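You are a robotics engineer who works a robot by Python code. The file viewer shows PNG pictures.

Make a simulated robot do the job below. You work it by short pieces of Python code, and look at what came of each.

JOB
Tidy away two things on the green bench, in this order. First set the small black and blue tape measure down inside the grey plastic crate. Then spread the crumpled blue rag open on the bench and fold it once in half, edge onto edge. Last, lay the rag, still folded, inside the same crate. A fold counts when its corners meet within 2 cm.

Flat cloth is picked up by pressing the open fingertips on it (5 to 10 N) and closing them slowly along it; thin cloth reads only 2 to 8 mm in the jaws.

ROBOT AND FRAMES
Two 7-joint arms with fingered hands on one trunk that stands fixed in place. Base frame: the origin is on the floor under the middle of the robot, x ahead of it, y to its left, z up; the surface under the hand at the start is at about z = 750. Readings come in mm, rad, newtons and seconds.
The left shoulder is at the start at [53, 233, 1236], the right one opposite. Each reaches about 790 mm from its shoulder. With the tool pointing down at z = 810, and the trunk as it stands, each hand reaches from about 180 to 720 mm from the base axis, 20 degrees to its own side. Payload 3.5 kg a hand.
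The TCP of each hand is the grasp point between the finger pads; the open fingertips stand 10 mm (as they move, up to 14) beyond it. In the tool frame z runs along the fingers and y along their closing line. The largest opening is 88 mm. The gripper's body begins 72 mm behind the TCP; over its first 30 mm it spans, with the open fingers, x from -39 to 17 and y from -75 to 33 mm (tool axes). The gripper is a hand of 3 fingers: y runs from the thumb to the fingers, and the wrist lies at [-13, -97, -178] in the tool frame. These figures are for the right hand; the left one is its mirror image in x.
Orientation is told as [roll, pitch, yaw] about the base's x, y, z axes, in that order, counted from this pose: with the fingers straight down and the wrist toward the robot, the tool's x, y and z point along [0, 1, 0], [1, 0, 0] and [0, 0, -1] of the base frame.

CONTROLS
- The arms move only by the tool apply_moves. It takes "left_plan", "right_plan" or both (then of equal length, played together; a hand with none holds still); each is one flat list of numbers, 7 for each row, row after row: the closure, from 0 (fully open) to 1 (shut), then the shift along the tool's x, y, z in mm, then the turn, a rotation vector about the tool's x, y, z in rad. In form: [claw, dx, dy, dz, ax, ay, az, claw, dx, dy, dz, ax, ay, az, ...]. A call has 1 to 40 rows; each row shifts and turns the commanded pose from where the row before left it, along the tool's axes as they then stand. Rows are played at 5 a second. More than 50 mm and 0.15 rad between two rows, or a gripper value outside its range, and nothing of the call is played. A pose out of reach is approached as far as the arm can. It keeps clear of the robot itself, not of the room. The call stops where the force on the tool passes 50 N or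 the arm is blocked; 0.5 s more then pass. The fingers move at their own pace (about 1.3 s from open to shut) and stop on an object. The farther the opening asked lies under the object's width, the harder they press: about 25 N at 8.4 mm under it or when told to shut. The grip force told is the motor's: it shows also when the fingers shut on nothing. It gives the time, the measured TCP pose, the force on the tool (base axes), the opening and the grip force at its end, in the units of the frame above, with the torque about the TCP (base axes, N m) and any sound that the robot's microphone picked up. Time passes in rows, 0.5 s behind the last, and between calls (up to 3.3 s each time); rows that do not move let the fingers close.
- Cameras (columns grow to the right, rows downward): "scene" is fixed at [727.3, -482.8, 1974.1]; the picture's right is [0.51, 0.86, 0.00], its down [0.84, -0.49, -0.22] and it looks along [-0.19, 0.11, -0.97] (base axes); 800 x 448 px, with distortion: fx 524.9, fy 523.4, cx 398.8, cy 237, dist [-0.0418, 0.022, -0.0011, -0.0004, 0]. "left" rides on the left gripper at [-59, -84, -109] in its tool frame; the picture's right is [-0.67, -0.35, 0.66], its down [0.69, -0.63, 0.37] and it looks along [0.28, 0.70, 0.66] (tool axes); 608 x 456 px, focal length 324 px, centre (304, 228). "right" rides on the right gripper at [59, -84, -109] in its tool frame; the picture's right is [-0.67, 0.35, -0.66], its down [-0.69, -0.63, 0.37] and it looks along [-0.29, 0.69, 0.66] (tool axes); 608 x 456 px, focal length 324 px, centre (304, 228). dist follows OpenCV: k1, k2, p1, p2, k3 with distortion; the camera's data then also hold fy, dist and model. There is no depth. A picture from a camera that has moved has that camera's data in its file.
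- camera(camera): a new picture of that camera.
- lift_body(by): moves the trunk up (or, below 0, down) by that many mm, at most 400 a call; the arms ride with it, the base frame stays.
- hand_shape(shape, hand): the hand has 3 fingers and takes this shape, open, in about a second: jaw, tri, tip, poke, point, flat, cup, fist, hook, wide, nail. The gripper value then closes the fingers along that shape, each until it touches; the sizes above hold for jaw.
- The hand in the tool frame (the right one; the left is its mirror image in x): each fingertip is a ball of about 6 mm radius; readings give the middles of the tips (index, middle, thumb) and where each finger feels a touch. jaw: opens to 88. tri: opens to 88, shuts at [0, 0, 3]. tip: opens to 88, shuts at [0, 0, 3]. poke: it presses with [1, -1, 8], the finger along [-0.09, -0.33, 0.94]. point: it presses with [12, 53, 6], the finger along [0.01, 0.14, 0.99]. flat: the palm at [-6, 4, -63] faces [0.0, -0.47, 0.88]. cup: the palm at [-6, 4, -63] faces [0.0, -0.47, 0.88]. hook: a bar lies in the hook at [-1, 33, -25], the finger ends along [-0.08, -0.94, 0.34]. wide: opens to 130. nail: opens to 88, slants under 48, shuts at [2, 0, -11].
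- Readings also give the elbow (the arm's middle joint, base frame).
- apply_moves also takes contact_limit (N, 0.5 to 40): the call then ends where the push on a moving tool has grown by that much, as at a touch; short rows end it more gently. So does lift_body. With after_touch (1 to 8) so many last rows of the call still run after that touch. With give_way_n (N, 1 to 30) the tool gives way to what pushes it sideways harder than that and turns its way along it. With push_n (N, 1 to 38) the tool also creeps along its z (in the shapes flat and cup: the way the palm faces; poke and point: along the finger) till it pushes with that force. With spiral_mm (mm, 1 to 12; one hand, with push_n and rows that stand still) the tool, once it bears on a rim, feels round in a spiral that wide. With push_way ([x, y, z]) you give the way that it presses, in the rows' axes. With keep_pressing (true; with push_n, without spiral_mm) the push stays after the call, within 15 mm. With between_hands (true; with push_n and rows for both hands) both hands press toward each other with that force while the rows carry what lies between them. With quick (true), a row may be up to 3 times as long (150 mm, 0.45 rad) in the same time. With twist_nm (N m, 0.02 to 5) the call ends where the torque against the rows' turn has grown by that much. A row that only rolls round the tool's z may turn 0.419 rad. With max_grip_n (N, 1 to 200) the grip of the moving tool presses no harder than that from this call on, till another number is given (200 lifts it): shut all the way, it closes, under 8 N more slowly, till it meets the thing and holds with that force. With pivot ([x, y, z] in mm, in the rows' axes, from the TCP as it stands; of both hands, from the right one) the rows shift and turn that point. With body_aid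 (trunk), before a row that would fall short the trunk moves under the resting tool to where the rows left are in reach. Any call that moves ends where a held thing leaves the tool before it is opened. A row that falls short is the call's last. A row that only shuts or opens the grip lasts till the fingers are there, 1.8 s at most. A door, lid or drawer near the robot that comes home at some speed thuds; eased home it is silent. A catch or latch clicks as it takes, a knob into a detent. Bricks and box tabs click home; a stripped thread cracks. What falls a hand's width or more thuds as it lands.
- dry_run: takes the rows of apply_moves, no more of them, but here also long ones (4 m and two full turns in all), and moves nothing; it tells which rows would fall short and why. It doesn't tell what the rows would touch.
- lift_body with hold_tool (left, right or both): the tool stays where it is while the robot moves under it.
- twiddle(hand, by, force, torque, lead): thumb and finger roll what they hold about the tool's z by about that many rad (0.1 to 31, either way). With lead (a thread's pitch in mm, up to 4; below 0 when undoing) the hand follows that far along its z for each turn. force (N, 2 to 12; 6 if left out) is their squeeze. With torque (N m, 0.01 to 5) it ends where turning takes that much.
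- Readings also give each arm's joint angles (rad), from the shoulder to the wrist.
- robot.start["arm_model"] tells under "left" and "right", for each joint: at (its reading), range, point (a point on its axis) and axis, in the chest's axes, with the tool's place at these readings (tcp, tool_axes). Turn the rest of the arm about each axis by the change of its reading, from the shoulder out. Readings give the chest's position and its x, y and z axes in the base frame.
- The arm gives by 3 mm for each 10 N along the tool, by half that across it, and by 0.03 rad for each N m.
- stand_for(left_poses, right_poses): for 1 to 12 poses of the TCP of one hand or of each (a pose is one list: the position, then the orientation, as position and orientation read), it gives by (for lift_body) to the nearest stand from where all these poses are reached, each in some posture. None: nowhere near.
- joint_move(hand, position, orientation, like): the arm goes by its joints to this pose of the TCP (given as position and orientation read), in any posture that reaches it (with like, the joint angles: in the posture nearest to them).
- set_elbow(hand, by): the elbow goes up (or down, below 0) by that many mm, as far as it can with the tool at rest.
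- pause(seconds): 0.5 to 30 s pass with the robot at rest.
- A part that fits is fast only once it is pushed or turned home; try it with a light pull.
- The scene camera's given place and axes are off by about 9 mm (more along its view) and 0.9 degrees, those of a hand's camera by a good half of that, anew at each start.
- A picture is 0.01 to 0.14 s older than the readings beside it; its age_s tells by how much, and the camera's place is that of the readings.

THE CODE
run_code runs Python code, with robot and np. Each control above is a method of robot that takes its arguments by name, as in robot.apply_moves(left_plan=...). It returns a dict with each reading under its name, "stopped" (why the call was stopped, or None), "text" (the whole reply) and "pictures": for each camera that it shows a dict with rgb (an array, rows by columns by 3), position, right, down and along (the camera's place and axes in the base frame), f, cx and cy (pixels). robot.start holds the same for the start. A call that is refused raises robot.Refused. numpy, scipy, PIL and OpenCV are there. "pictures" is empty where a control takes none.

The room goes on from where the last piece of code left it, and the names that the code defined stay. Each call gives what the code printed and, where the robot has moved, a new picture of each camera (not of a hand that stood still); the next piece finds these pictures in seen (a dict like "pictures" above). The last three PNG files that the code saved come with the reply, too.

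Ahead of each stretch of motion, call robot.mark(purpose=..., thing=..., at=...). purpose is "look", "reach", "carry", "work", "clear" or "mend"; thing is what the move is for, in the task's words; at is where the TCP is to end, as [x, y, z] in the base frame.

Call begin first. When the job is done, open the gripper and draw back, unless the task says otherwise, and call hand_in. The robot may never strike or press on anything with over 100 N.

Request:
begin()

```text
The code runs in /workdir/runs/start0.
time: 0.0
left_position: [555.7, -55.1, 1107.7]
left_orientation: [0.003, 0.002, -0.001]
left_ft_force: [-0.2, 0.0, 0.7]
left_moment: [0.02, 0.02, 0.0]
left_width: 87.6
left_grasp_force: 0.2
left_shape: jaw
left_fingertips: [[-4.3, 49.4, 2.2], [9.1, 50.4, 3.4], [0.3, -49.9, 0.6]]
left_joint angles: [1.803, 0.445, -1.367, 1.372, 1.637, -1.644, 1.857]
left_elbow: [352.0, 225.3, 1289.9]
right_position: [301.0, -351.9, 941.5]
right_orientation: [-0.001, 0.0, 0.0]
right_ft_force: [0.5, -0.4, -0.3]
right_moment: [0.0, 0.01, 0.01]
right_width: 87.5
right_grasp_force: 0.0
right_shape: jaw
right_fingertips: [[5.3, 48.7, 2.5], [-9.4, 49.6, 3.0], [0.3, -50.3, 1.2]]
right_joint angles: [-0.572, 1.609, 0.127, 2.505, 0.846, -1.0, 1.447]
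right_elbow: [7.1, -540.4, 1230.5]
trunk travel left (down, up): [-291.0, 163.0]
chest position: [-6.0, -2.4, 1214.9]
chest axes: [[0.9973, -0.0001, -0.074], [0.0002, 1.0, 0.0017], [0.074, -0.0017, 0.9973]]
at 0 s; pictures: scene, right, left
```

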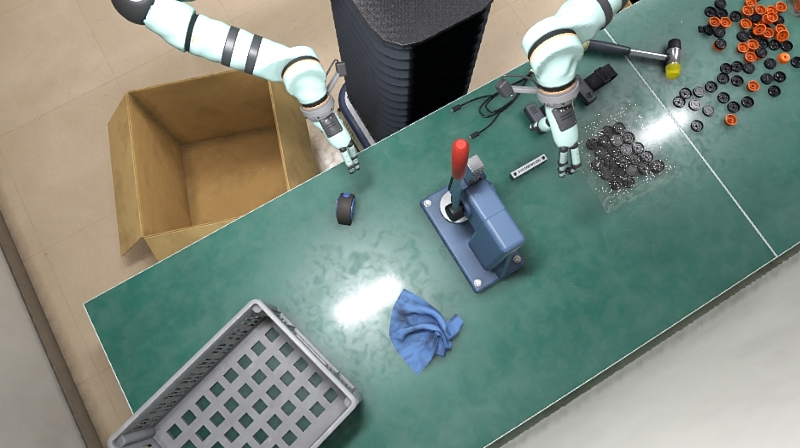

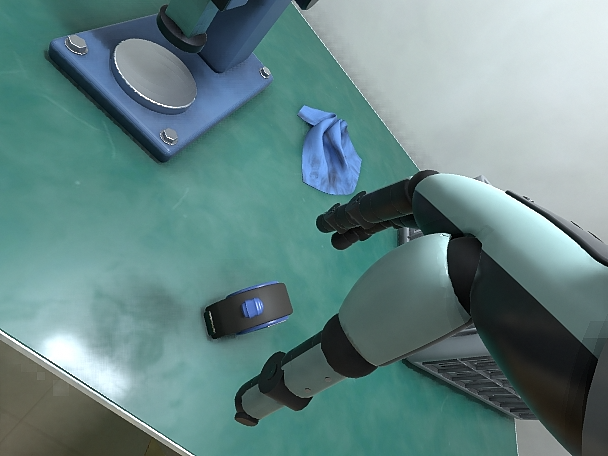

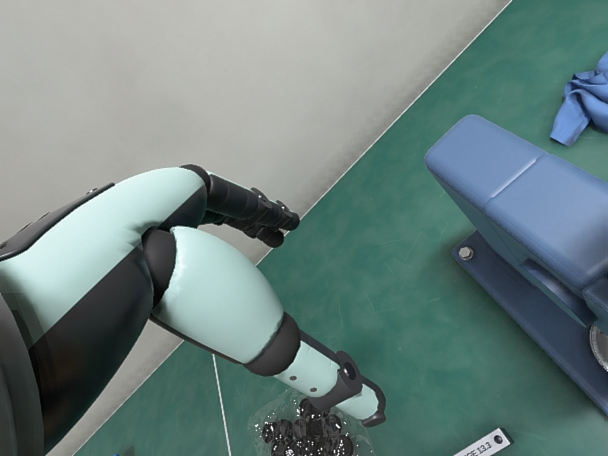

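```python
import numpy as np, cv2
from PIL import Image
S=robot.start
print(S.keys())
for k,p in S['pictures'].items():
    print(k,{a:(b if a!='rgb' else b.shape) for a,b in p.items()})
print(S['arm_model'])
def up(p,box,s,name):
    x0,y0,x1,y1=box
    im=Image.fromarray(p['rgb'][y0:y1,x0:x1]).resize(((x1-x0)*s,(y1-y0)*s),Image.BICUBIC); im.save(name)
up(S['pictures']['scene'],(300,130,560,400),4,'a.png')
up(S['pictures']['scene'],(80,270,400,448),4,'b.png')
up(S['pictures']['right'],(170,80,400,360),4,'c.png')
```

```text
dict_keys(['stopped', 'text', 'time', 'left_position', 'left_orientation', 'left_ft_force', 'left_moment', 'left_width', 'left_grasp_force', 'left_shape', 'left_fingertips', 'left_joint angles', 'left_elbow', 'right_position', 'right_orientation', 'right_ft_force', 'right_moment', 'right_width', 'right_grasp_force', 'right_shape', 'right_fingertips', 'right_joint angles', 'right_elbow', 'trunk travel left (down, up)', 'chest position', 'chest axes', 'pictures', 'arm_model'])
scene {'position': array([ 727.3, -482.8, 1974.1]), 'right': array([0.507, 0.862, 0.   ]), 'down': array([ 0.8404, -0.4943, -0.2224]), 'along': array([-0.1917,  0.1127, -0.975 ]), 'f': 524.9, 'cx': 398.8, 'cy': 237.0, 'fy': 523.4, 'dist': array([-0.0418,  0.022 , -0.0011, -0.0004,  0.    ]), 'model': 'radial', 'age_s': 0.083, 'rgb': (448, 800, 3)}
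right {'position': array([ 216.8, -291.6, 1050.1]), 'right': array([ 0.3503, -0.6699,  0.6546]), 'down': array([-0.6308, -0.6854, -0.3638]), 'along': array([ 0.6924, -0.2854, -0.6627]), 'f': 323.7, 'cx': 304.0, 'cy': 228.0, 'age_s': 0.04, 'rgb': (456, 608, 3)}
left {'position': array([ 473.1, -114.8, 1216.3]), 'right': array([-0.3492, -0.6689, -0.6562]), 'down': array([-0.63  ,  0.686 , -0.3639]), 'along': array([ 0.6936,  0.2863, -0.661 ]), 'f': 323.7, 'cx': 304.0, 'cy': 228.0, 'age_s': 0.029, 'rgb': (456, 608, 3)}
{'left': {'at': [1.80327, 0.44523, -1.36589, 1.37131, 1.63642, -1.6448, 1.85755], 'range': [[-1.15192, 2.96706], [-0.40143, 2.56563], [-2.56563, 2.56563], [0.03491, 2.51327], [-2.86234, 2.86234], [-2.86234, 2.86234], [-3.00197, 3.00197]], 'point': [[37.5, 175.0, 0.8], [56.8, 235.2, 24.1], [143.8, 241.6, 47.8], [349.2, 227.9, 101.3], [401.6, 147.8, 108.1], [456.0, -38.8, 105.9], [492.3, -38.9, 64.6]], 'axis': [[0.0005, -0.9558, -0.2939], [-0.2322, -0.286, 0.9297], [-0.9624, -0.0712, -0.2623], [0.2561, 0.0855, -0.9629], [-0.2799, 0.96, 0.0108], [-0.954, 0.2448, -0.173], [-0.6601, 0.002, 0.7512]], 'slides': [False, False, False, False, False, False, False], 'tcp': [565.9, -51.9, -64.1], 'tool_axes': [[0.0004, 1.0, -0.0023], [0.9972, -0.0002, 0.075], [0.075, -0.0023, -0.9972]]}, 'right': {'at': [-0.57282, 1.60954, 0.12689, 2.50367, 0.84614, -1.00042, 1.44635], 'range': [[-1.15192, 2.96706], [-0.40143, 2.56563], [-2.56563, 2.56563], [0.03491, 2.51327], [-2.86234, 2.86234], [-2.86234, 2.86234], [-3.00197, 3.00197]], 'point': [[37.4, -171.0, 1.3], [26.6, -237.4, 4.5], [13.9, -326.6, 11.6], [10.4, -539.3, 16.7], [88.2, -496.2, -19.1], [214.4, -360.6, -78.2], [250.7, -360.8, -119.6]], 'axis': [[-0.0007, -0.9548, 0.2971], [-0.8414, 0.1611, 0.5158], [-0.1403, -0.9869, 0.0794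], [0.4111, 0.0149, 0.9115], [0.6491, 0.6973, -0.3042], [0.9756, -0.1073, 0.1915], [0.6599, -0.0025, -0.7514]], 'slides': [False, False, False, False, False, False, False], 'tcp': [324.3, -348.5, -248.3], 'tool_axes': [[0.0004, 1.0, -0.003], [0.9972, -0.0001, 0.0748], [0.0748, -0.003, -0.9972]]}}
at 0 s; pictures: a.png, b.png, c.png
```

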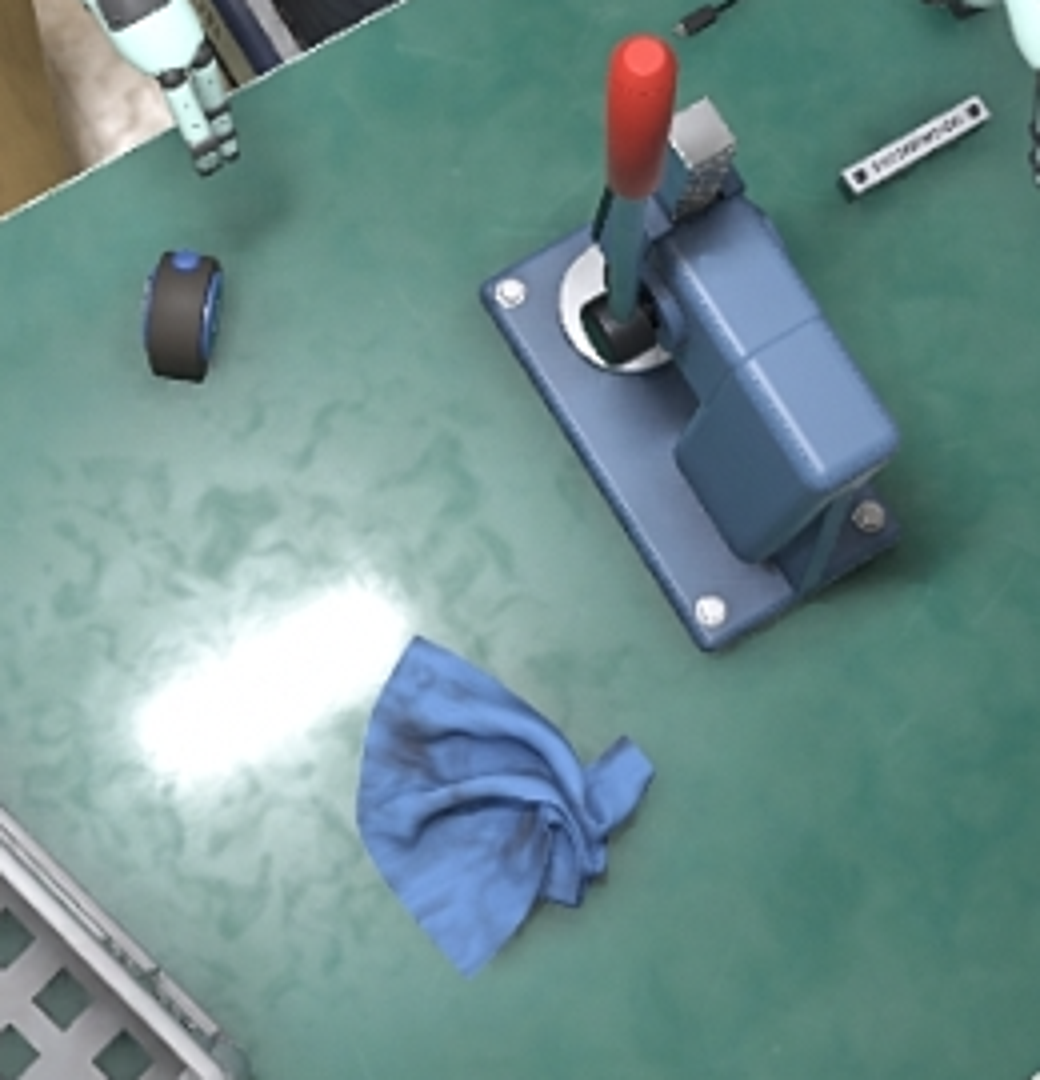

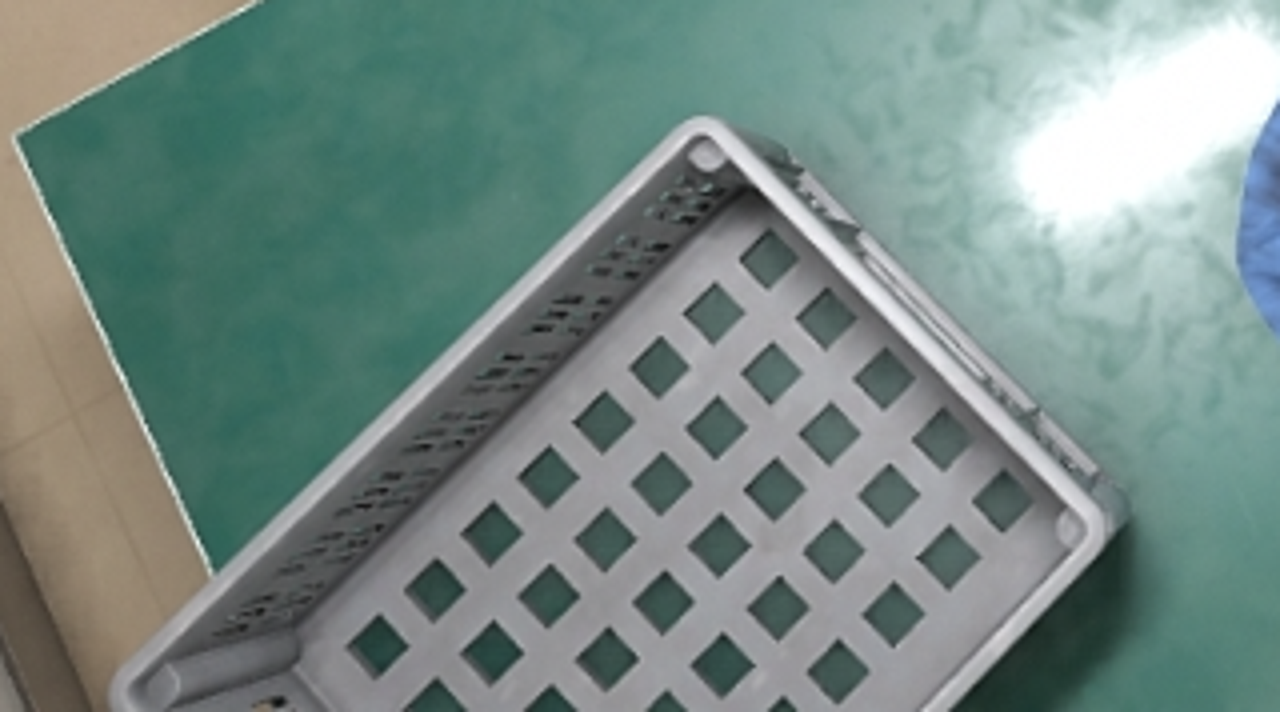

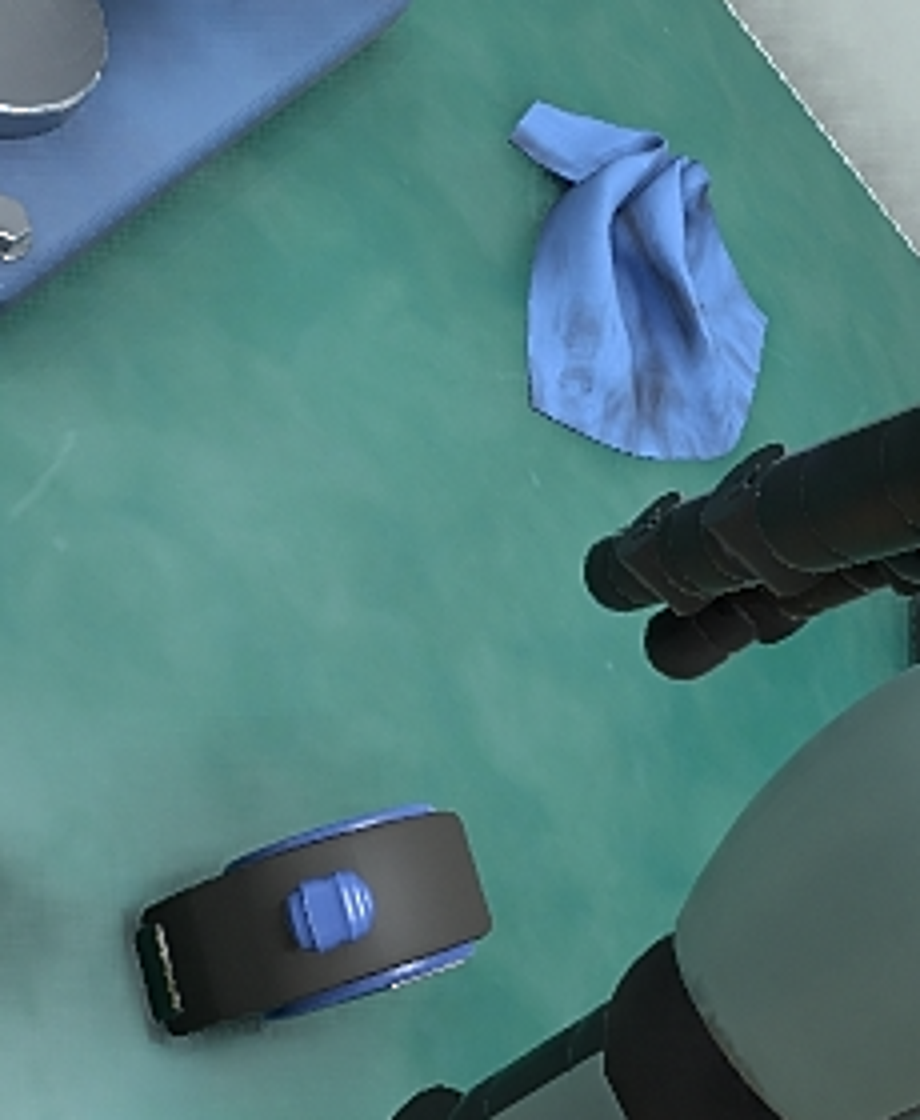

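```python
from scipy.spatial.transform import Rotation as Rot
np.set_printoptions(precision=1,suppress=True)
def Kd(p):
    K=np.array([[p['f'],0,p['cx']],[0,p.get('fy',p['f']),p['cy']],[0,0,1.]])
    return K,np.array(p.get('dist',np.zeros(5)),float)
def Rc(p): return np.array([p['right'],p['down'],p['along']],float)
def ray(p,uv):
    K,d=Kd(p); n=cv2.undistortPoints(np.array([[uv]],float),K,d)[0,0]
    v=Rc(p).T@np.array([n[0],n[1],1]); return np.array(p['position'],float),v/np.linalg.norm(v)
def hit(p,uv,z=750):
    o,v=ray(p,uv); return o+v*(z-o[2])/v[2]
def proj(p,P):
    K,d=Kd(p); P=np.atleast_2d(P).astype(float)
    c=(P-p['position'])@Rc(p).T
    return cv2.projectPoints(c.reshape(-1,1,3),np.zeros(3),np.zeros(3),K,d)[0][:,0]
def tri(*a):
    A=np.zeros((3,3));b=np.zeros(3);rs=[]
    for p,uv in a:
        o,v=ray(p,uv);M=np.eye(3)-np.outer(v,v);A+=M;b+=M@o;rs.append((o,M))
    X=np.linalg.solve(A,b); return X,[round(float(np.linalg.norm(M@(X-o))),1) for o,M in rs]
def ortho(p,xr,yr,z=750,s=2,name='o.png',grid=50):
    # picture up = +x, picture left = +y
    xs=np.arange(xr[1],xr[0],-1/s); ys=np.arange(yr[1],yr[0],-1/s)
    Y,X=np.meshgrid(ys,xs); P=np.stack([X.ravel(),Y.ravel(),np.full(X.size,z)],1)
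    c=(P-p['position'])@Rc(p).T; K,d=Kd(p)
    a=c[:,0]/c[:,2];b=c[:,1]/c[:,2];r2=a*a+b*b
    f=1+d[0]*r2+d[1]*r2**2+d[4]*r2**3
    u=K[0,0]*(a*f+2*d[2]*a*b+d[3]*(r2+2*a*a))+K[0,2]; v=K[1,1]*(b*f+d[2]*(r2+2*b*b)+2*d[3]*a*b)+K[1,2]
    u[c[:,2]<1]=-10
    im=cv2.remap(p['rgb'],u.reshape(X.shape).astype('f4'),v.reshape(X.shape).astype('f4'),cv2.INTER_CUBIC)
    raw=im.copy()
    if grid:
        ov=im.copy()
        for x in range(int(np.ceil(xr[0]/grid)*grid),int(xr[1]),grid):
            r=int((xr[1]-x)*s); cv2.line(ov,(0,r),(im.shape[1],r),(255,255,0),1)
        for y in range(int(np.ceil(yr[0]/grid)*grid),int(yr[1]),grid):
            q=int((yr[1]-y)*s); cv2.line(ov,(q,0),(q,im.shape[0]),(255,255,0),1)
        im=cv2.addWeighted(ov,.3,im,.7,0)
        for x in range(int(np.ceil(xr[0]/grid)*grid),int(xr[1]),grid):
            cv2.putText(im,str(x),(2,int((xr[1]-x)*s)-2),0,.42,(255,255,0),1)
        for y in range(int(np.ceil(yr[0]/grid)*grid),int(yr[1]),grid):
            cv2.putText(im,str(y),(int((yr[1]-y)*s)+2,12),0,.42,(255,255,0),1)
    if name: Image.fromarray(im).save(name)
    return raw
P0=S['pictures']; sc=P0['scene']; rc=P0['right']; lc=P0['left']
ortho(sc,(200,1100),(-1200,300),s=0.9,name='a.png',grid=100)
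ortho(rc,(300,950),(-700,-100),s=1.6,name='b.png')
A=lambda u,v:(300+(u+.5)/4-.5,130+(v+.5)/4-.5)
C=lambda u,v:(170+(u+.5)/4-.5,80+(v+.5)/4-.5)
print('corner1',tri((sc,A(417,635)),(rc,C(531,405))))
print('corner2',tri((sc,A(469,978)),(rc,C(768,320))))
print('tab',tri((sc,A(626,736)),(rc,C(510,140))),tri((sc,A(655,773)),(rc,C(538,100))))
print('button',tri((sc,A(186,260)),(rc,C(340,908))))
print('bolt',tri((sc,A(510,292)),(rc,(169,135))),tri((sc,A(710,610)),(rc,(266,72))))
print('bolt',tri((sc,A(869,515)),(lc,(466,253))))
print('press top',tri((sc,A(897,440)),(lc,(427,158))),tri((sc,A(820,490)),(lc,(472,116))))
```

```text
corner1 (array([ 600.7, -387.5,  747.8]), [6.3, 6.3])
corner2 (array([ 784.3, -463. ,  749.2]), [5.1, 5.1])
tab (array([ 712.2, -313.9,  748.7]), [5.3, 5.3]) (array([ 738.8, -311.1,  755.9]), [5.9, 5.9])
button (array([ 352.1, -396.7,  808.5]), [6.3, 6.3])
bolt (array([ 453.5, -236.7,  778.5]), [7.3, 7.3]) (array([ 675.1, -237.9,  778.3]), [5.7, 5.7])
bolt (array([ 678.7, -120.5,  759.8]), [9.2, 9.2])
press top (array([ 663.4, -154.1,  982.9]), [8.1, 8.1]) (array([ 665.4, -200.6,  979.7]), [7.1, 7.1])
at 0 s; pictures: a.png, b.png
```

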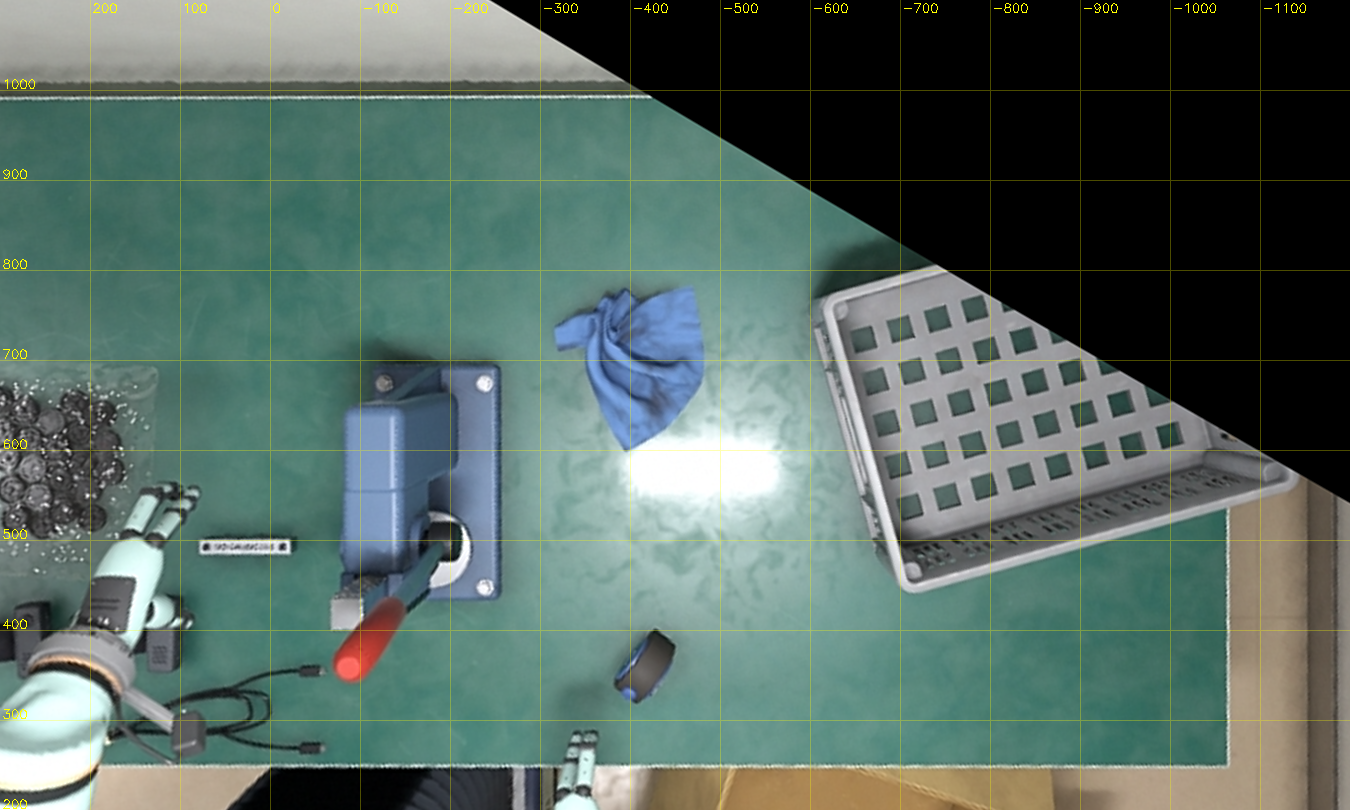

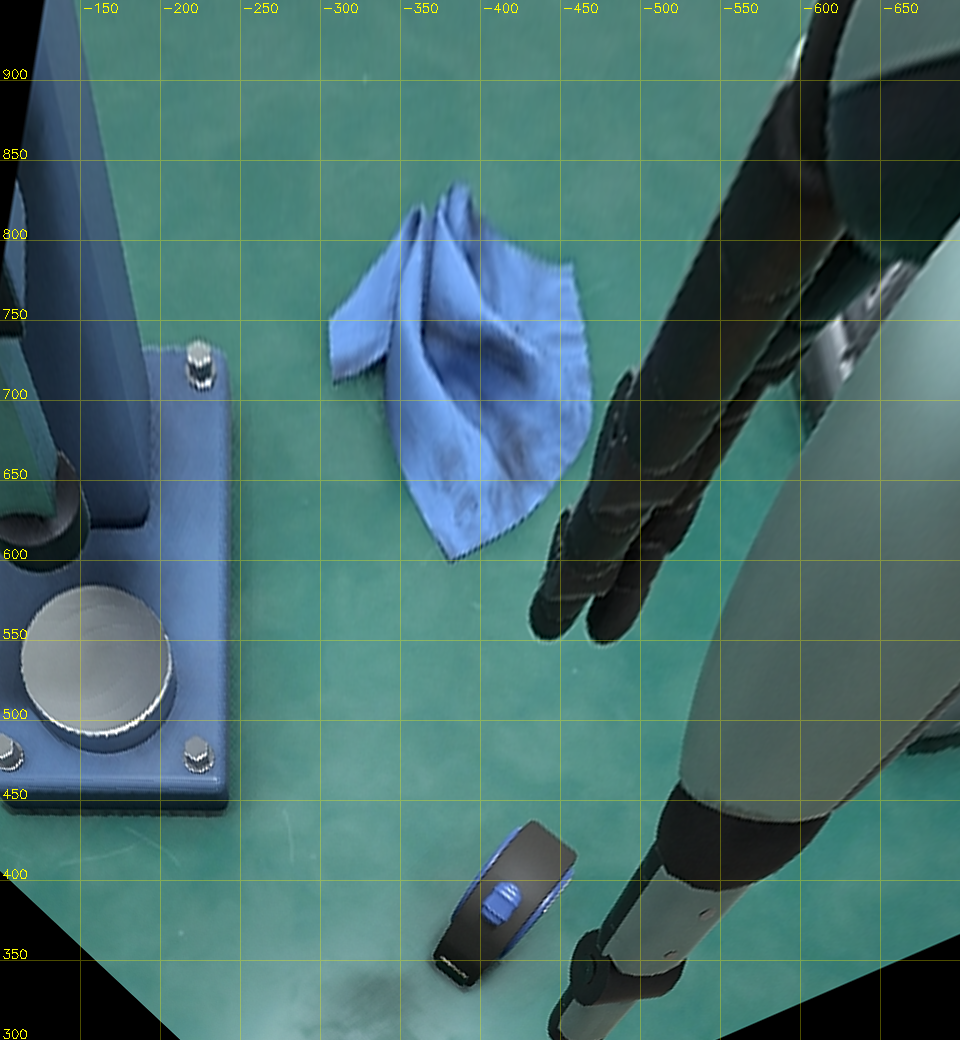

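```python
R0=np.array([[0,1,0],[1,0,0],[0,0,-1.]]).T
def Rtool(o): return Rot.from_euler('xyz',o).as_matrix()@R0
def tips(r,h): return np.array(r[h+'_position'])+np.array(r[h+'_fingertips'])@Rtool(r[h+'_orientation']).T
def crop(p,c,w,s,pts=()):
    x0=int(c[0]-w);y0=int(c[1]-w)
    im=np.array(Image.fromarray(p['rgb']).crop((x0,y0,x0+2*w,y0+2*w)).resize((2*w*s,2*w*s),Image.BICUBIC))
    im=(255*(im/255.)**.65).astype('u1')
    for u,v in pts: cv2.drawMarker(im,(int((u-x0+.5)*s),int((v-y0+.5)*s)),(255,0,0),cv2.MARKER_CROSS,12,1)
    print('crop origin',x0,y0,'scale',s,'pts',np.array(pts).tolist())
    return im
tr=tips(S,'right');tl=tips(S,'left')
a=crop(sc,proj(sc,tr).mean(0),30,10,proj(sc,tr));b=crop(sc,proj(sc,tl).mean(0),30,10,proj(sc,tl))
Image.fromarray(np.hstack([a,b])).save('a.png')
q=proj(rc,tr);a=crop(rc,q[:2].mean(0),30,10,q[:2]);b=crop(rc,q[2],30,10,q[2:])
Image.fromarray(np.hstack([a,b])).save('b.png')
for P,o in [([372,-410,785],[0,0,.9]),([600,-750,800],[0,0,-.5]),([600,-750,800],[0,-.3,-.6]),([600,-390,760],[0,0,0]),([720,-315,760],[0,0,0]),([780,-460,760],[0,0,0]),([780,-460,760],[0,-.4,-.3]),([580,-750,960],[0,0,-.5])]:
    print(P,o,robot.stand_for(right_poses=[P+o])['text'])
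print('L',robot.stand_for(left_poses=[[400,-330,760,0,0,-1.0]])['text'])
print('L',robot.stand_for(left_poses=[[550,-350,760,0,0,-1.0]])['text'])
```

```text
crop origin 323 122 scale 10 pts [[363.38882232986606, 163.3396953262482], [357.4961357729891, 167.13001324598338], [338.33467376666084, 126.54299202163894]]
crop origin 533 123 scale 10 pts [[571.1390091585977, 169.55211789100682], [577.4619134898225, 166.62909220159372], [542.0731776611156, 122.84400258286627]]
crop origin 301 196 scale 10 pts [[323.04838457947585, 217.79977010903949], [339.612818102707, 234.89111305477724]]
crop origin 217 368 scale 10 pts [[247.4465482176974, 398.43174775422074]]
[372, -410, 785] [0, 0, 0.9] by: 0.0
[600, -750, 800] [0, 0, -0.5] by: None
[600, -750, 800] [0, -0.3, -0.6] by: None
[600, -390, 760] [0, 0, 0] by: -200.0
[720, -315, 760] [0, 0, 0] by: -200.0
[780, -460, 760] [0, 0, 0] by: None
[780, -460, 760] [0, -0.4, -0.3] by: None
[580, -750, 960] [0, 0, -0.5] by: None
L by: None
L by: None
at 0 s; pictures: scene, a.png, b.png
```

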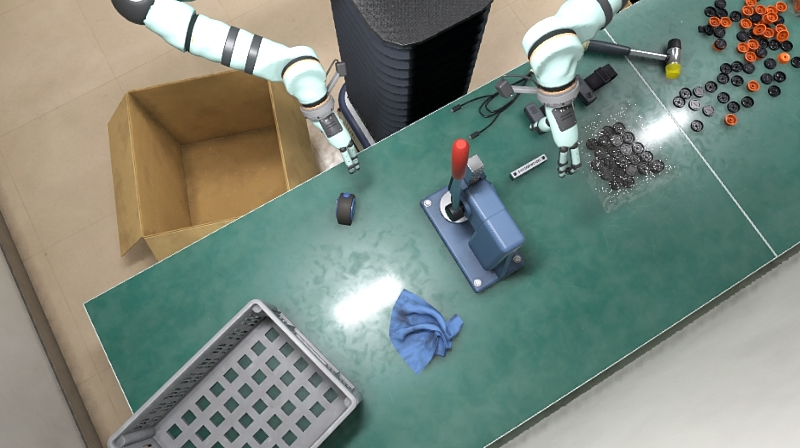

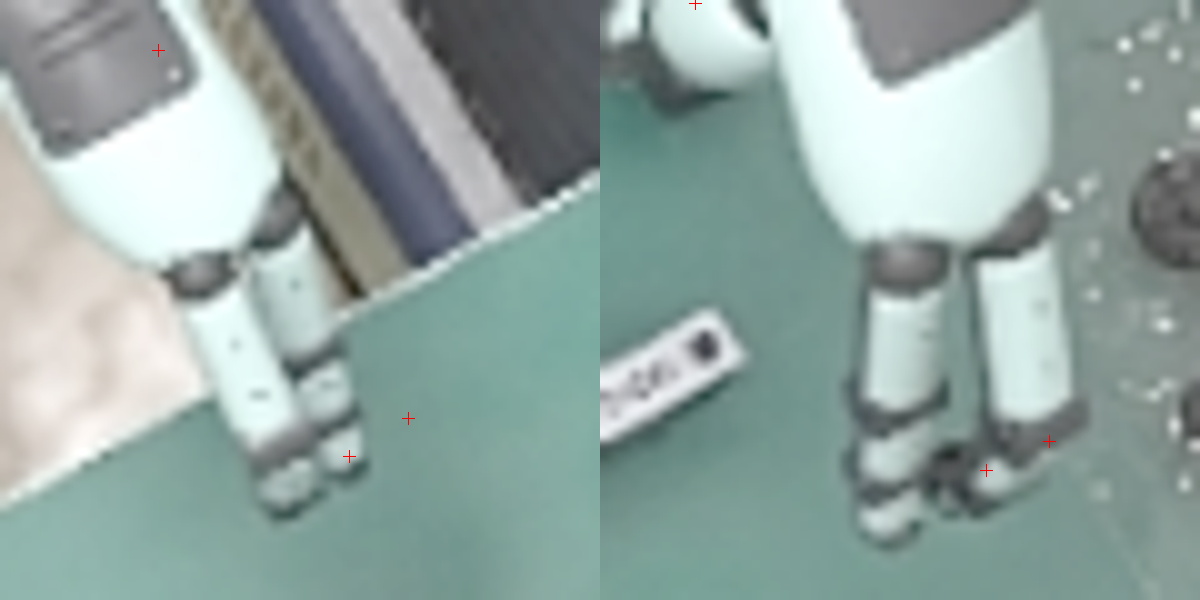

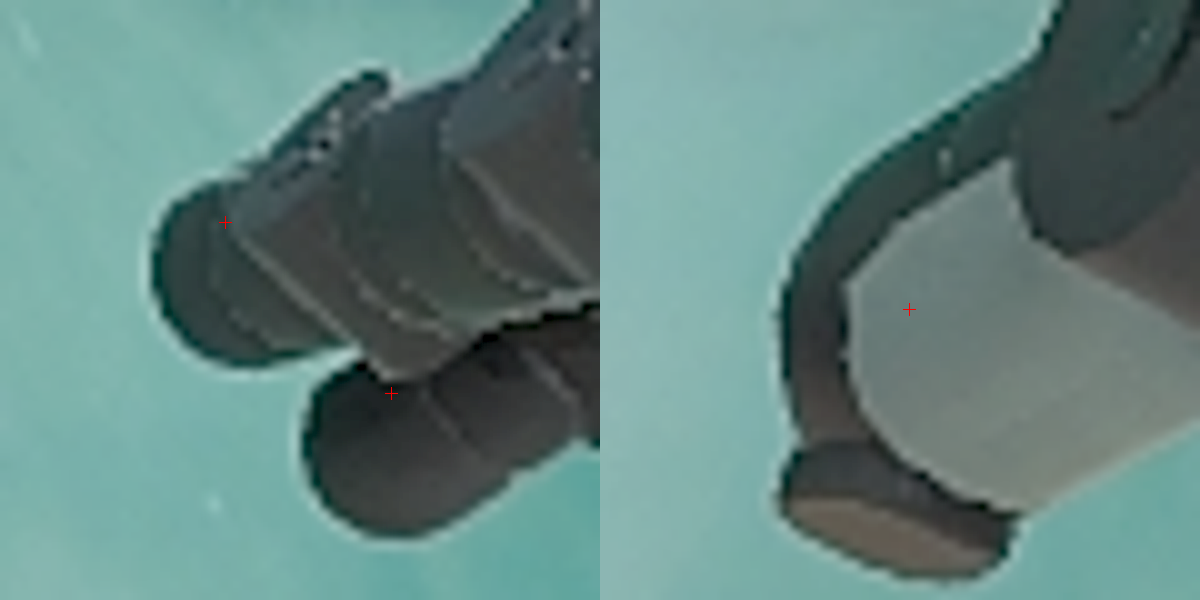

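```python
from scipy.optimize import least_squares
CAL={'scene':np.zeros(6),'right':np.zeros(6),'left':np.zeros(6)}
def fix(p,k,c=None):
    c=CAL[k] if c is None else c
    R=Rc(p); q=dict(p); q['position']=np.array(p['position'],float)+R.T@c[:3]
    R2=Rot.from_rotvec(c[3:]).as_matrix()@R; q['right'],q['down'],q['along']=R2; return q
known=[('scene',sc,tr[0],(356.8,166.3),1.2),('scene',sc,tr[1],(351.0,169.8),1.2),('scene',sc,tl[0],(561.5,173),1.5),('scene',sc,tl[1],(569.5,170.5),1.5),
 ('right',rc,tr[0],(325.2,223),1.5),('right',rc,tr[1],(340.2,240),1.5)]
pairs=[([('scene',sc,A(417,635)),('right',rc,C(531,405))],751),([('scene',sc,A(469,978)),('right',rc,C(768,320))],751),
([('scene',sc,A(626,736)),('right',rc,C(510,140))],None),([('scene',sc,A(186,260)),('right',rc,C(340,908))],None),
([('scene',sc,A(510,292)),('right',rc,(169,135))],None),([('scene',sc,A(710,610)),('right',rc,(266,72))],None),
([('scene',sc,A(869,515)),('left',lc,(466,253))],None)]
def calib():
    X0=[tri(*[(p,uv) for k,p,uv in o])[0] for o,z in pairs]
    def res(x):
        c={'scene':x[:6],'right':x[6:12],'left':x[12:18]}; r=[]
        for k in c:
            f=1 if k=='scene' else .55
            r+=list(c[k][:3]/(np.array([5,5,8])*f))+list(c[k][3:]/(.01*f))
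        for k,p,P,uv,s in known: r+=list((proj(fix(p,k,c[k]),P)[0]-uv)/s)
        for i,(o,z) in enumerate(pairs):
            X=x[18+3*i:21+3*i]
            for k,p,uv in o: r+=list((proj(fix(p,k,c[k]),X)[0]-uv)/.8)
            if z: r.append((X[2]-z)/2)
        return np.array(r)
    s=least_squares(res,np.r_[np.zeros(18),np.ravel(X0)],x_scale='jac')
    for i,k in enumerate(['scene','right','left']): CAL[k]=s.x[6*i:6*i+6]; print(k,CAL[k][:3],np.degrees(CAL[k][3:]))
    print(s.x[18:].reshape(-1,3),'cost',s.cost)
calib()
scf=fix(sc,'scene');rcf=fix(rc,'right')
B=lambda u,v:(80+(u+.5)/4-.5,270+(v+.5)/4-.5)
for z in (870,890,910):
    c=[hit(scf,B(*u),z) for u in [(703,104),(1118,522),(98,695)]]; print(z,np.array(c).round(),np.linalg.norm(c[0]-c[1]),np.linalg.norm(c[0]-c[2]))
print('floor',[hit(scf,B(*u),755) for u in [(762,192),(297,625),(1075,520)]])
o,v=ray(scf,A(645,55)); 
for y in (-170,-185,-200): print('lever',o+v*(y-o[1])/v[1])
print('hub',tri((scf,A(610,335)),(rcf,(182,28))))
ortho(scf,(300,440),(-470,-330),z=790,s=5,name='a.png',grid=20)
ortho(rcf,(300,440),(-470,-330),z=790,s=5,name='b.png',grid=20)
AM=S['arm_model']
def fk(q,h='right',allp=False):
    m=AM[h];R=np.eye(3);t=np.zeros(3);pts=[]
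    for i in range(7):
        p=np.array(m['point'][i]);a=np.array(m['axis'][i]);pts.append(R@p+t)
        Ri=Rot.from_rotvec(a/np.linalg.norm(a)*(q[i]-m['at'][i])).as_matrix()
        t=t+R@(p-Ri@p);R=R@Ri
    return (R@m['tcp']+t,R@np.array(m['tool_axes']).T)+((np.array(pts),) if allp else ())
pt=np.array(AM['right']['point']);print(np.linalg.norm(np.diff(pt,axis=0),axis=1))
for P in ([560,-690,790],[580,-710,790],[620,-680,790],[680,-660,790],[590,-760,790],[600,-820,790]):
    print(P,[(pi,robot.stand_for(right_poses=[P+[0,pi,-.7]])['by']) for pi in (0,-.2,-.4,-.6)])
```

```text
scene [ 2.2 -1.5 -4.6] [-0.2 -0.6 -0.1]
right [-0.6 -2.1 -0.8] [-0.2  0.1  0.1]
left [ 0.4 -0.1 -0.5] [-0. -0.  0.]
[[ 602.1 -377.2  750.7]
 [ 786.1 -452.9  751.3]
 [ 715.1 -303.8  750.1]
 [ 352.8 -385.8  815. ]
 [ 456.3 -225.7  778.4]
 [ 678.8 -227.5  779.1]
 [ 678.9 -113.6  769.6]] cost 2.8740354085246502
870 [[  468.  -666.   870.]
 [  765.  -583.   870.]
 [  579. -1066.   870.]] 308.0923263916221 414.8087977423886
890 [[  473.  -663.   890.]
 [  764.  -581.   890.]
 [  582. -1055.   890.]] 302.5356394233504 407.32739543764654
910 [[  478.  -659.   910.]
 [  763.  -579.   910.]
 [  584. -1045.   910.]] 296.97895245507857 399.8459931329044
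floor [array([ 504. , -679.3,  755. ]), array([  585.6, -1014.9,   755. ]), array([ 755.4, -613.7,  755. ])]
lever [ 452.2 -170.  1057.9]
lever [ 465.5 -185.  1102.3]
lever [ 478.8 -200.  1146.8]
hub (array([ 515. , -184.4,  834.6]), [18.4, 18.4])
[ 67.3  90.4 212.8  95.9 194.4  55.1]
[560, -690, 790] [(0, -200.0), (-0.2, -200.0), (-0.4, -200.0), (-0.6, -200.0)]
[580, -710, 790] [(0, None), (-0.2, -200.0), (-0.4, -200.0), (-0.6, -200.0)]
[620, -680, 790] [(0, None), (-0.2, -200.0), (-0.4, -200.0), (-0.6, -200.0)]
[680, -660, 790] [(0, None), (-0.2, None), (-0.4, None), (-0.6, -200.0)]
[590, -760, 790] [(0, None), (-0.2, None), (-0.4, None), (-0.6, -200.0)]
[600, -820, 790] [(0, None), (-0.2, None), (-0.4, None), (-0.6, None)]
at 0 s; pictures: scene, a.png, b.png
```

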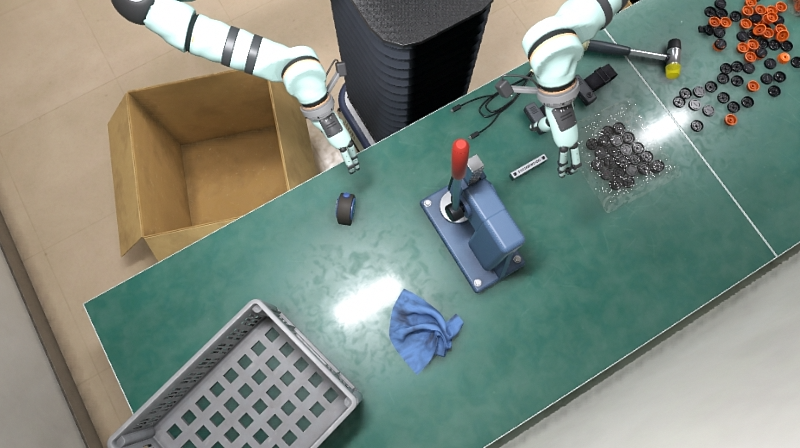

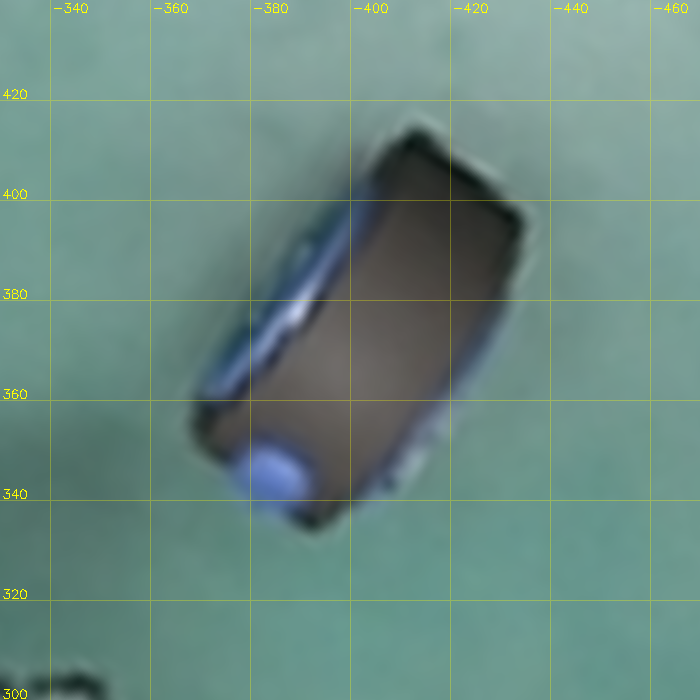

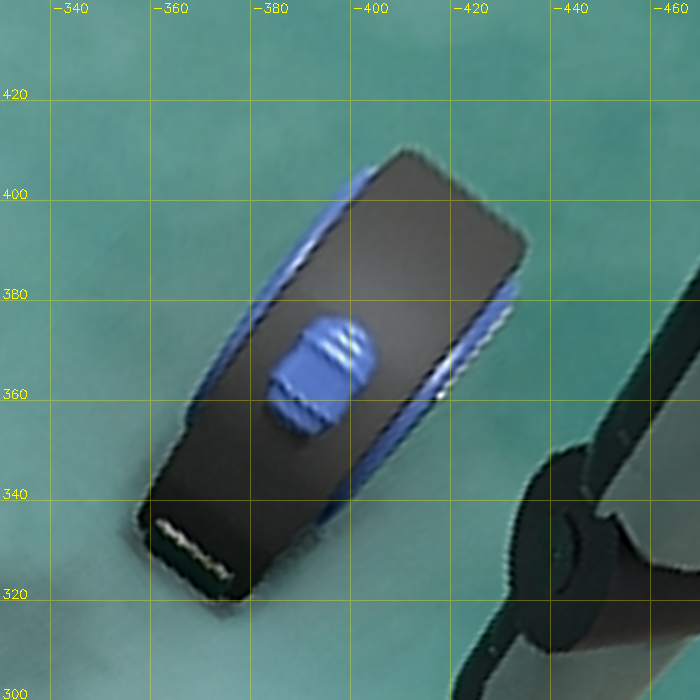

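```python
cur={'P':np.array(S['right_position']),'R':Rtool(S['right_orientation'])}
def row(Pa,Ra,Pb,Rb,c):
    return [c]+list(Ra.T@(np.array(Pb)-Pa))+list(Rot.from_matrix(Ra.T@Rb).as_rotvec())
for P,o in [([590,-750,800],[0,-.2,-.7]),([590,-780,800],[0,-.3,-.8]),([600,-390,760],[0,0,0]),([720,-315,760],[0,0,0])]:
    print(robot.dry_run(right_plan=row(cur['P'],cur['R'],P,Rtool(o),0))['text'])
import time
t=time.time()
def edge(base,d,o,lo=0,hi=400):
    last=None
    for i in range(7):
        m=(lo+hi)/2; b=robot.stand_for(right_poses=[list(np.array(base)+m*np.array(d))+o])['by']
        if b is None: hi=m
        else: lo=m; last=b
    return np.array(base)+lo*np.array(d),last
for z in (760,810,960):
  for ang in (0,-.45,-.85):
    d=[np.cos(ang),np.sin(ang),0]
    print(z,ang,edge(np.array([100,-237,z])+450*np.array(d),d,[0,0,ang]))
print(time.time()-t)
```

```text
right hand would fall short: row 1 (row 1: the arm is stretched; short by 88.0 mm and 0.122 rad; the last pose is in reach with the trunk moved by -250.0 mm; with body_aid the robot looks for a place from which the rows are in reach)
right fingertips at the last pose, as now bent (base frame): [[629.0, -776.0, 809.0], [621.0, -788.0, 808.0], [552.0, -717.0, 790.0]]
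right hand would fall short: row 1 (row 1: the arm is stretched; short by 102.0 mm and 0.157 rad; the last pose is in reach with the trunk moved by -200.0 mm; with body_aid the robot looks for a place from which the rows are in reach)
right fingertips at the last pose, as now bent (base frame): [[626.0, -809.0, 814.0], [616.0, -820.0, 813.0], [556.0, -745.0, 786.0]]
every row is in reach
right fingertips at the last pose, as now bent (base frame): [[648.0, -384.0, 760.0], [649.0, -398.0, 759.0], [549.0, -389.0, 761.0]]
right hand would fall short: row 1 (row 1: the arm is stretched; short by 57.0 mm and 0.0 rad; the last pose is in reach with the trunk moved by -150.0 mm; with body_aid the robot looks for a place from which the rows are in reach)
right fingertips at the last pose, as now bent (base frame): [[768.0, -309.0, 759.0], [769.0, -323.0, 758.0], [669.0, -314.0, 760.0]]
760 0 (array([ 753.1, -237. ,  760. ]), -200.0)
760 -0.45 (array([ 688.1, -521.1,  760. ]), -200.0)
760 -0.85 (array([ 533.1, -730. ,  760. ]), -200.0)
810 0 (array([ 756.2, -237. ,  810. ]), -200.0)
810 -0.45 (array([ 690.9, -522.4,  810. ]), -200.0)
810 -0.85 (array([ 535.2, -732.4,  810. ]), -200.0)
960 0 (array([ 737.5, -237. ,  960. ]), -200.0)
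960 -0.45 (array([ 674. , -514.3,  960. ]), -200.0)
960 -0.85 (array([ 520.7, -715.9,  960. ]), -200.0)
7.563940525054932
at 0 s; pictures: scene
```

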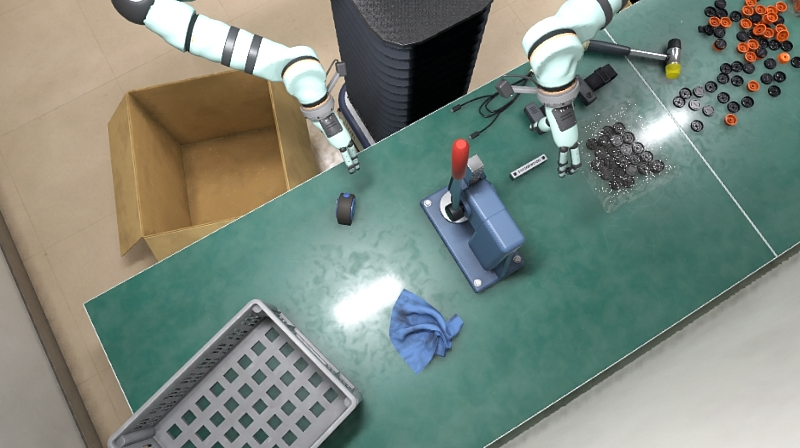

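```python
import re
def dq(P,o):
    t=robot.dry_run(right_plan=row(cur['P'],cur['R'],P,Rtool(o),0))['text']
    if 'every row' in t: return 0
    m=re.search(r'trunk moved by (-?[\d.]+)',t); return float(m.group(1)) if m else None
for ang in (0,-.85):
  for z in (810,):
    d=np.array([np.cos(ang),np.sin(ang),0])
    print(ang,z,[(r,dq(np.array([100,-237,z])+r*d,[0,0,ang])) for r in range(540,780,15)])
pt=np.array(AM['right']['point']);ax=np.array(AM['right']['axis'])
def near(i,j):
    A_=np.stack([ax[i],-ax[j]],1);s=np.linalg.lstsq(A_,pt[j]-pt[i],rcond=None)[0];return pt[i]+s[0]*ax[i],pt[j]+s[1]*ax[j]
for i in range(6): print(i,near(i,i+1))
```

```text
0 810 [(540, 0), (555, 0), (570, 0), (585, 0), (600, -100.0), (615, -100.0), (630, -150.0), (645, -150.0), (660, -200.0), (675, -200.0), (690, -250.0), (705, -250.0), (720, -200.0), (735, -250.0), (750, -250.0), (765, None)]
-0.85 810 [(540, 0), (555, 0), (570, 0), (585, 0), (600, 0), (615, -100.0), (630, -150.0), (645, -150.0), (660, -200.0), (675, -250.0), (690, -150.0), (705, -200.0), (720, -250.0), (735, None), (750, None), (765, None)]
0 (array([  37.4, -232.5,   20.4]), array([  26.6, -237.4,    4.5]))
1 (array([  26.6, -237.4,    4.5]), array([  26.6, -237.4,    4.4]))
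2 (array([ -15.7, -534.7,   28.3]), array([  10.4, -539.3,   16.7]))
3 (array([  10.4, -539.3,   16.7]), array([  28.8, -560. ,    8.7]))
4 (array([ 214.4, -360.6,  -78.2]), array([ 214.4, -360.6,  -78.2]))
5 (array([ 214.4, -360.6,  -78.2]), array([ 214.4, -360.7,  -78.2]))
at 0 s; pictures: scene
```

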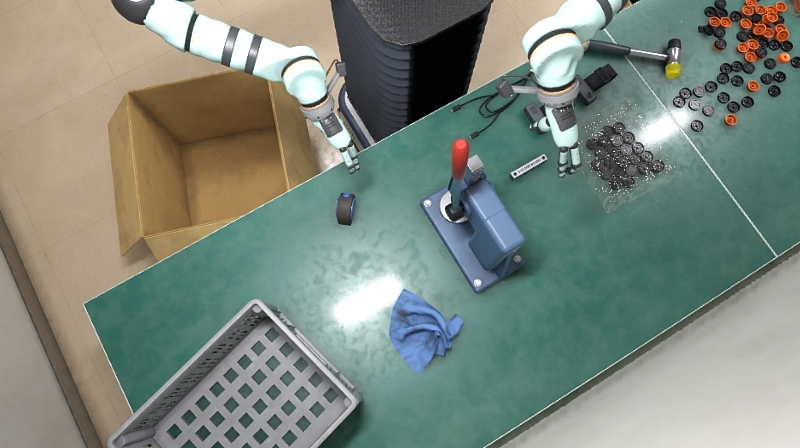

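```python
im=sc['rgb'][0:200,280:660].astype(float)/255
Image.fromarray((255*im**.5).astype('u1')).resize((380*3,200*3),Image.BICUBIC).save('a.png')
print(proj(scf,[[-6,-2,1215],[100,0,1215],[100,0,900],[150,0,750],[200,0,750],[100,0,1000],[100,-100,1000],[100,100,1000]]))
for uv in [(420,45),(385,40),(470,15)]:
    print(uv,[hit(scf,uv,z).round() for z in (800,900,1000,1100)])
```

```text
[[ 414.8 -135.6]
 [ 446.5  -95. ]
 [ 433.5   16.5]
 [ 439.3   67.1]
 [ 449.4   82. ]
 [ 436.9  -12.5]
 [ 397.3    7.4]
 [ 475.5  -31.8]]
(420, 45) [array([ 95., -29., 800.]), array([149., -67., 900.]), array([ 203., -106., 1000.]), array([ 256., -144., 1100.])]
(385, 40) [array([ 38., -98., 800.]), array([  97., -131.,  900.]), array([ 155., -163., 1000.]), array([ 214., -196., 1100.])]
(470, 15) [array([ 85., 128., 800.]), array([140.,  77., 900.]), array([ 194.,   25., 1000.]), array([ 249.,  -27., 1100.])]
at 0 s; pictures: a.png
```

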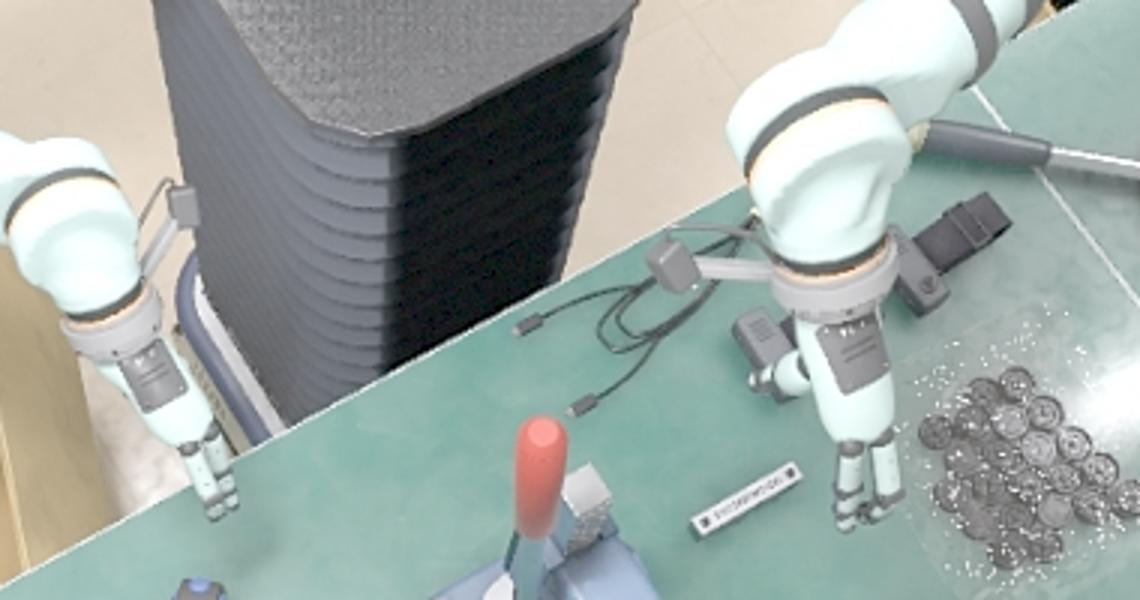

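```python
from scipy.spatial.transform import Slerp
from scipy.interpolate import PchipInterpolator
last=S
def upd(r):
    global last
    last=r; cur['P']=np.array(r['right_position'],float); cur['R']=Rtool(r['right_orientation'])
def show(r):
    print('t',r['time'],'stopped',r['stopped'],'P',r['right_position'],'o',r['right_orientation'],'F',r['right_ft_force'],'w',r['right_width'],'g',r['right_grasp_force'],'elbow',r['right_elbow'])
    for l in r['text'].split('\n'):
        if not l.startswith(('left_','right_','time','trunk','chest')) or 'touch' in l: print('  ',l)
def asR(o): return Rtool(o) if np.ndim(o)==1 else np.array(o)
def plan(wps,step=35,rot=.12,ease=True,c0=None,P=None,R=None,linear=False):
    # wps: list of (position, orientation, closure); a smooth path through them
    Ps=[cur['P'] if P is None else np.array(P,float)]+[np.array(w[0],float) for w in wps]
    Rs=[cur['R'] if R is None else asR(R)]+[asR(w[1]) for w in wps]
    cs=[wps[0][2] if c0 is None else c0]+[w[2] for w in wps]
    d=[max(np.linalg.norm(Ps[i+1]-Ps[i])/step,Rot.from_matrix(Rs[i].T@Rs[i+1]).magnitude()/rot,.05) for i in range(len(wps))]
    T=np.r_[0,np.cumsum(d)]; sl=Slerp(T,Rot.from_matrix(Rs))
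    f=PchipInterpolator(T,np.array(Ps)) if (len(Ps)>2 and not linear) else (lambda t:np.array([np.interp(t,T,np.array(Ps)[:,k]) for k in range(3)]))
    n=int(np.ceil(T[-1]))+(1 if ease else 0)
    while True:
        w=np.ones(n)
        if ease and n>2: w[0]=w[-1]=.5
        ts=np.minimum(np.cumsum(w)/w.sum()*T[-1],T[-1]); rows=[];poses=[];Pa,Ra=Ps[0],Rs[0]
        for t in ts:
            Pb,Rb=f(t),sl(t).as_matrix(); rows.append(row(Pa,Ra,Pb,Rb,float(np.interp(t,T,cs)))); Pa,Ra=Pb,Rb; poses.append((Pb,Rb))
        a=np.array(rows)
        if np.linalg.norm(a[:,1:4],axis=1).max()<49 and np.linalg.norm(a[:,4:],axis=1).max()<.148: break
        n+=1
    plan.poses=poses
    return [float(x) for x in a.ravel()]
def still(c,n=1): return [c,0,0,0,0,0,0]*n
def go(pl,check=True,**k):
    if check:
        t=robot.dry_run(right_plan=pl)['text']
        if 'every row is in reach' not in t: print(t); raise RuntimeError('not in reach')
    r=robot.apply_moves(right_plan=pl,**k); upd(r); show(r); return r
robot.mark(purpose='reach',thing='tape measure',at=[374,-400,870])
r=go(plan([([374,-400,870],[0,0,.975],0.1)],c0=0))
```

```text
t 2.5 stopped None P [374.9, -401.1, 870.4] o [0.003, -0.002, 0.977] F [1.0, -0.3, -0.1] w 80.8 g 0.0 elbow [75.0, -537.4, 1173.3]
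   right joints allow a turn about the tool's z of: [0.349, -3.665]
at 2 s; pictures: scene, right
```

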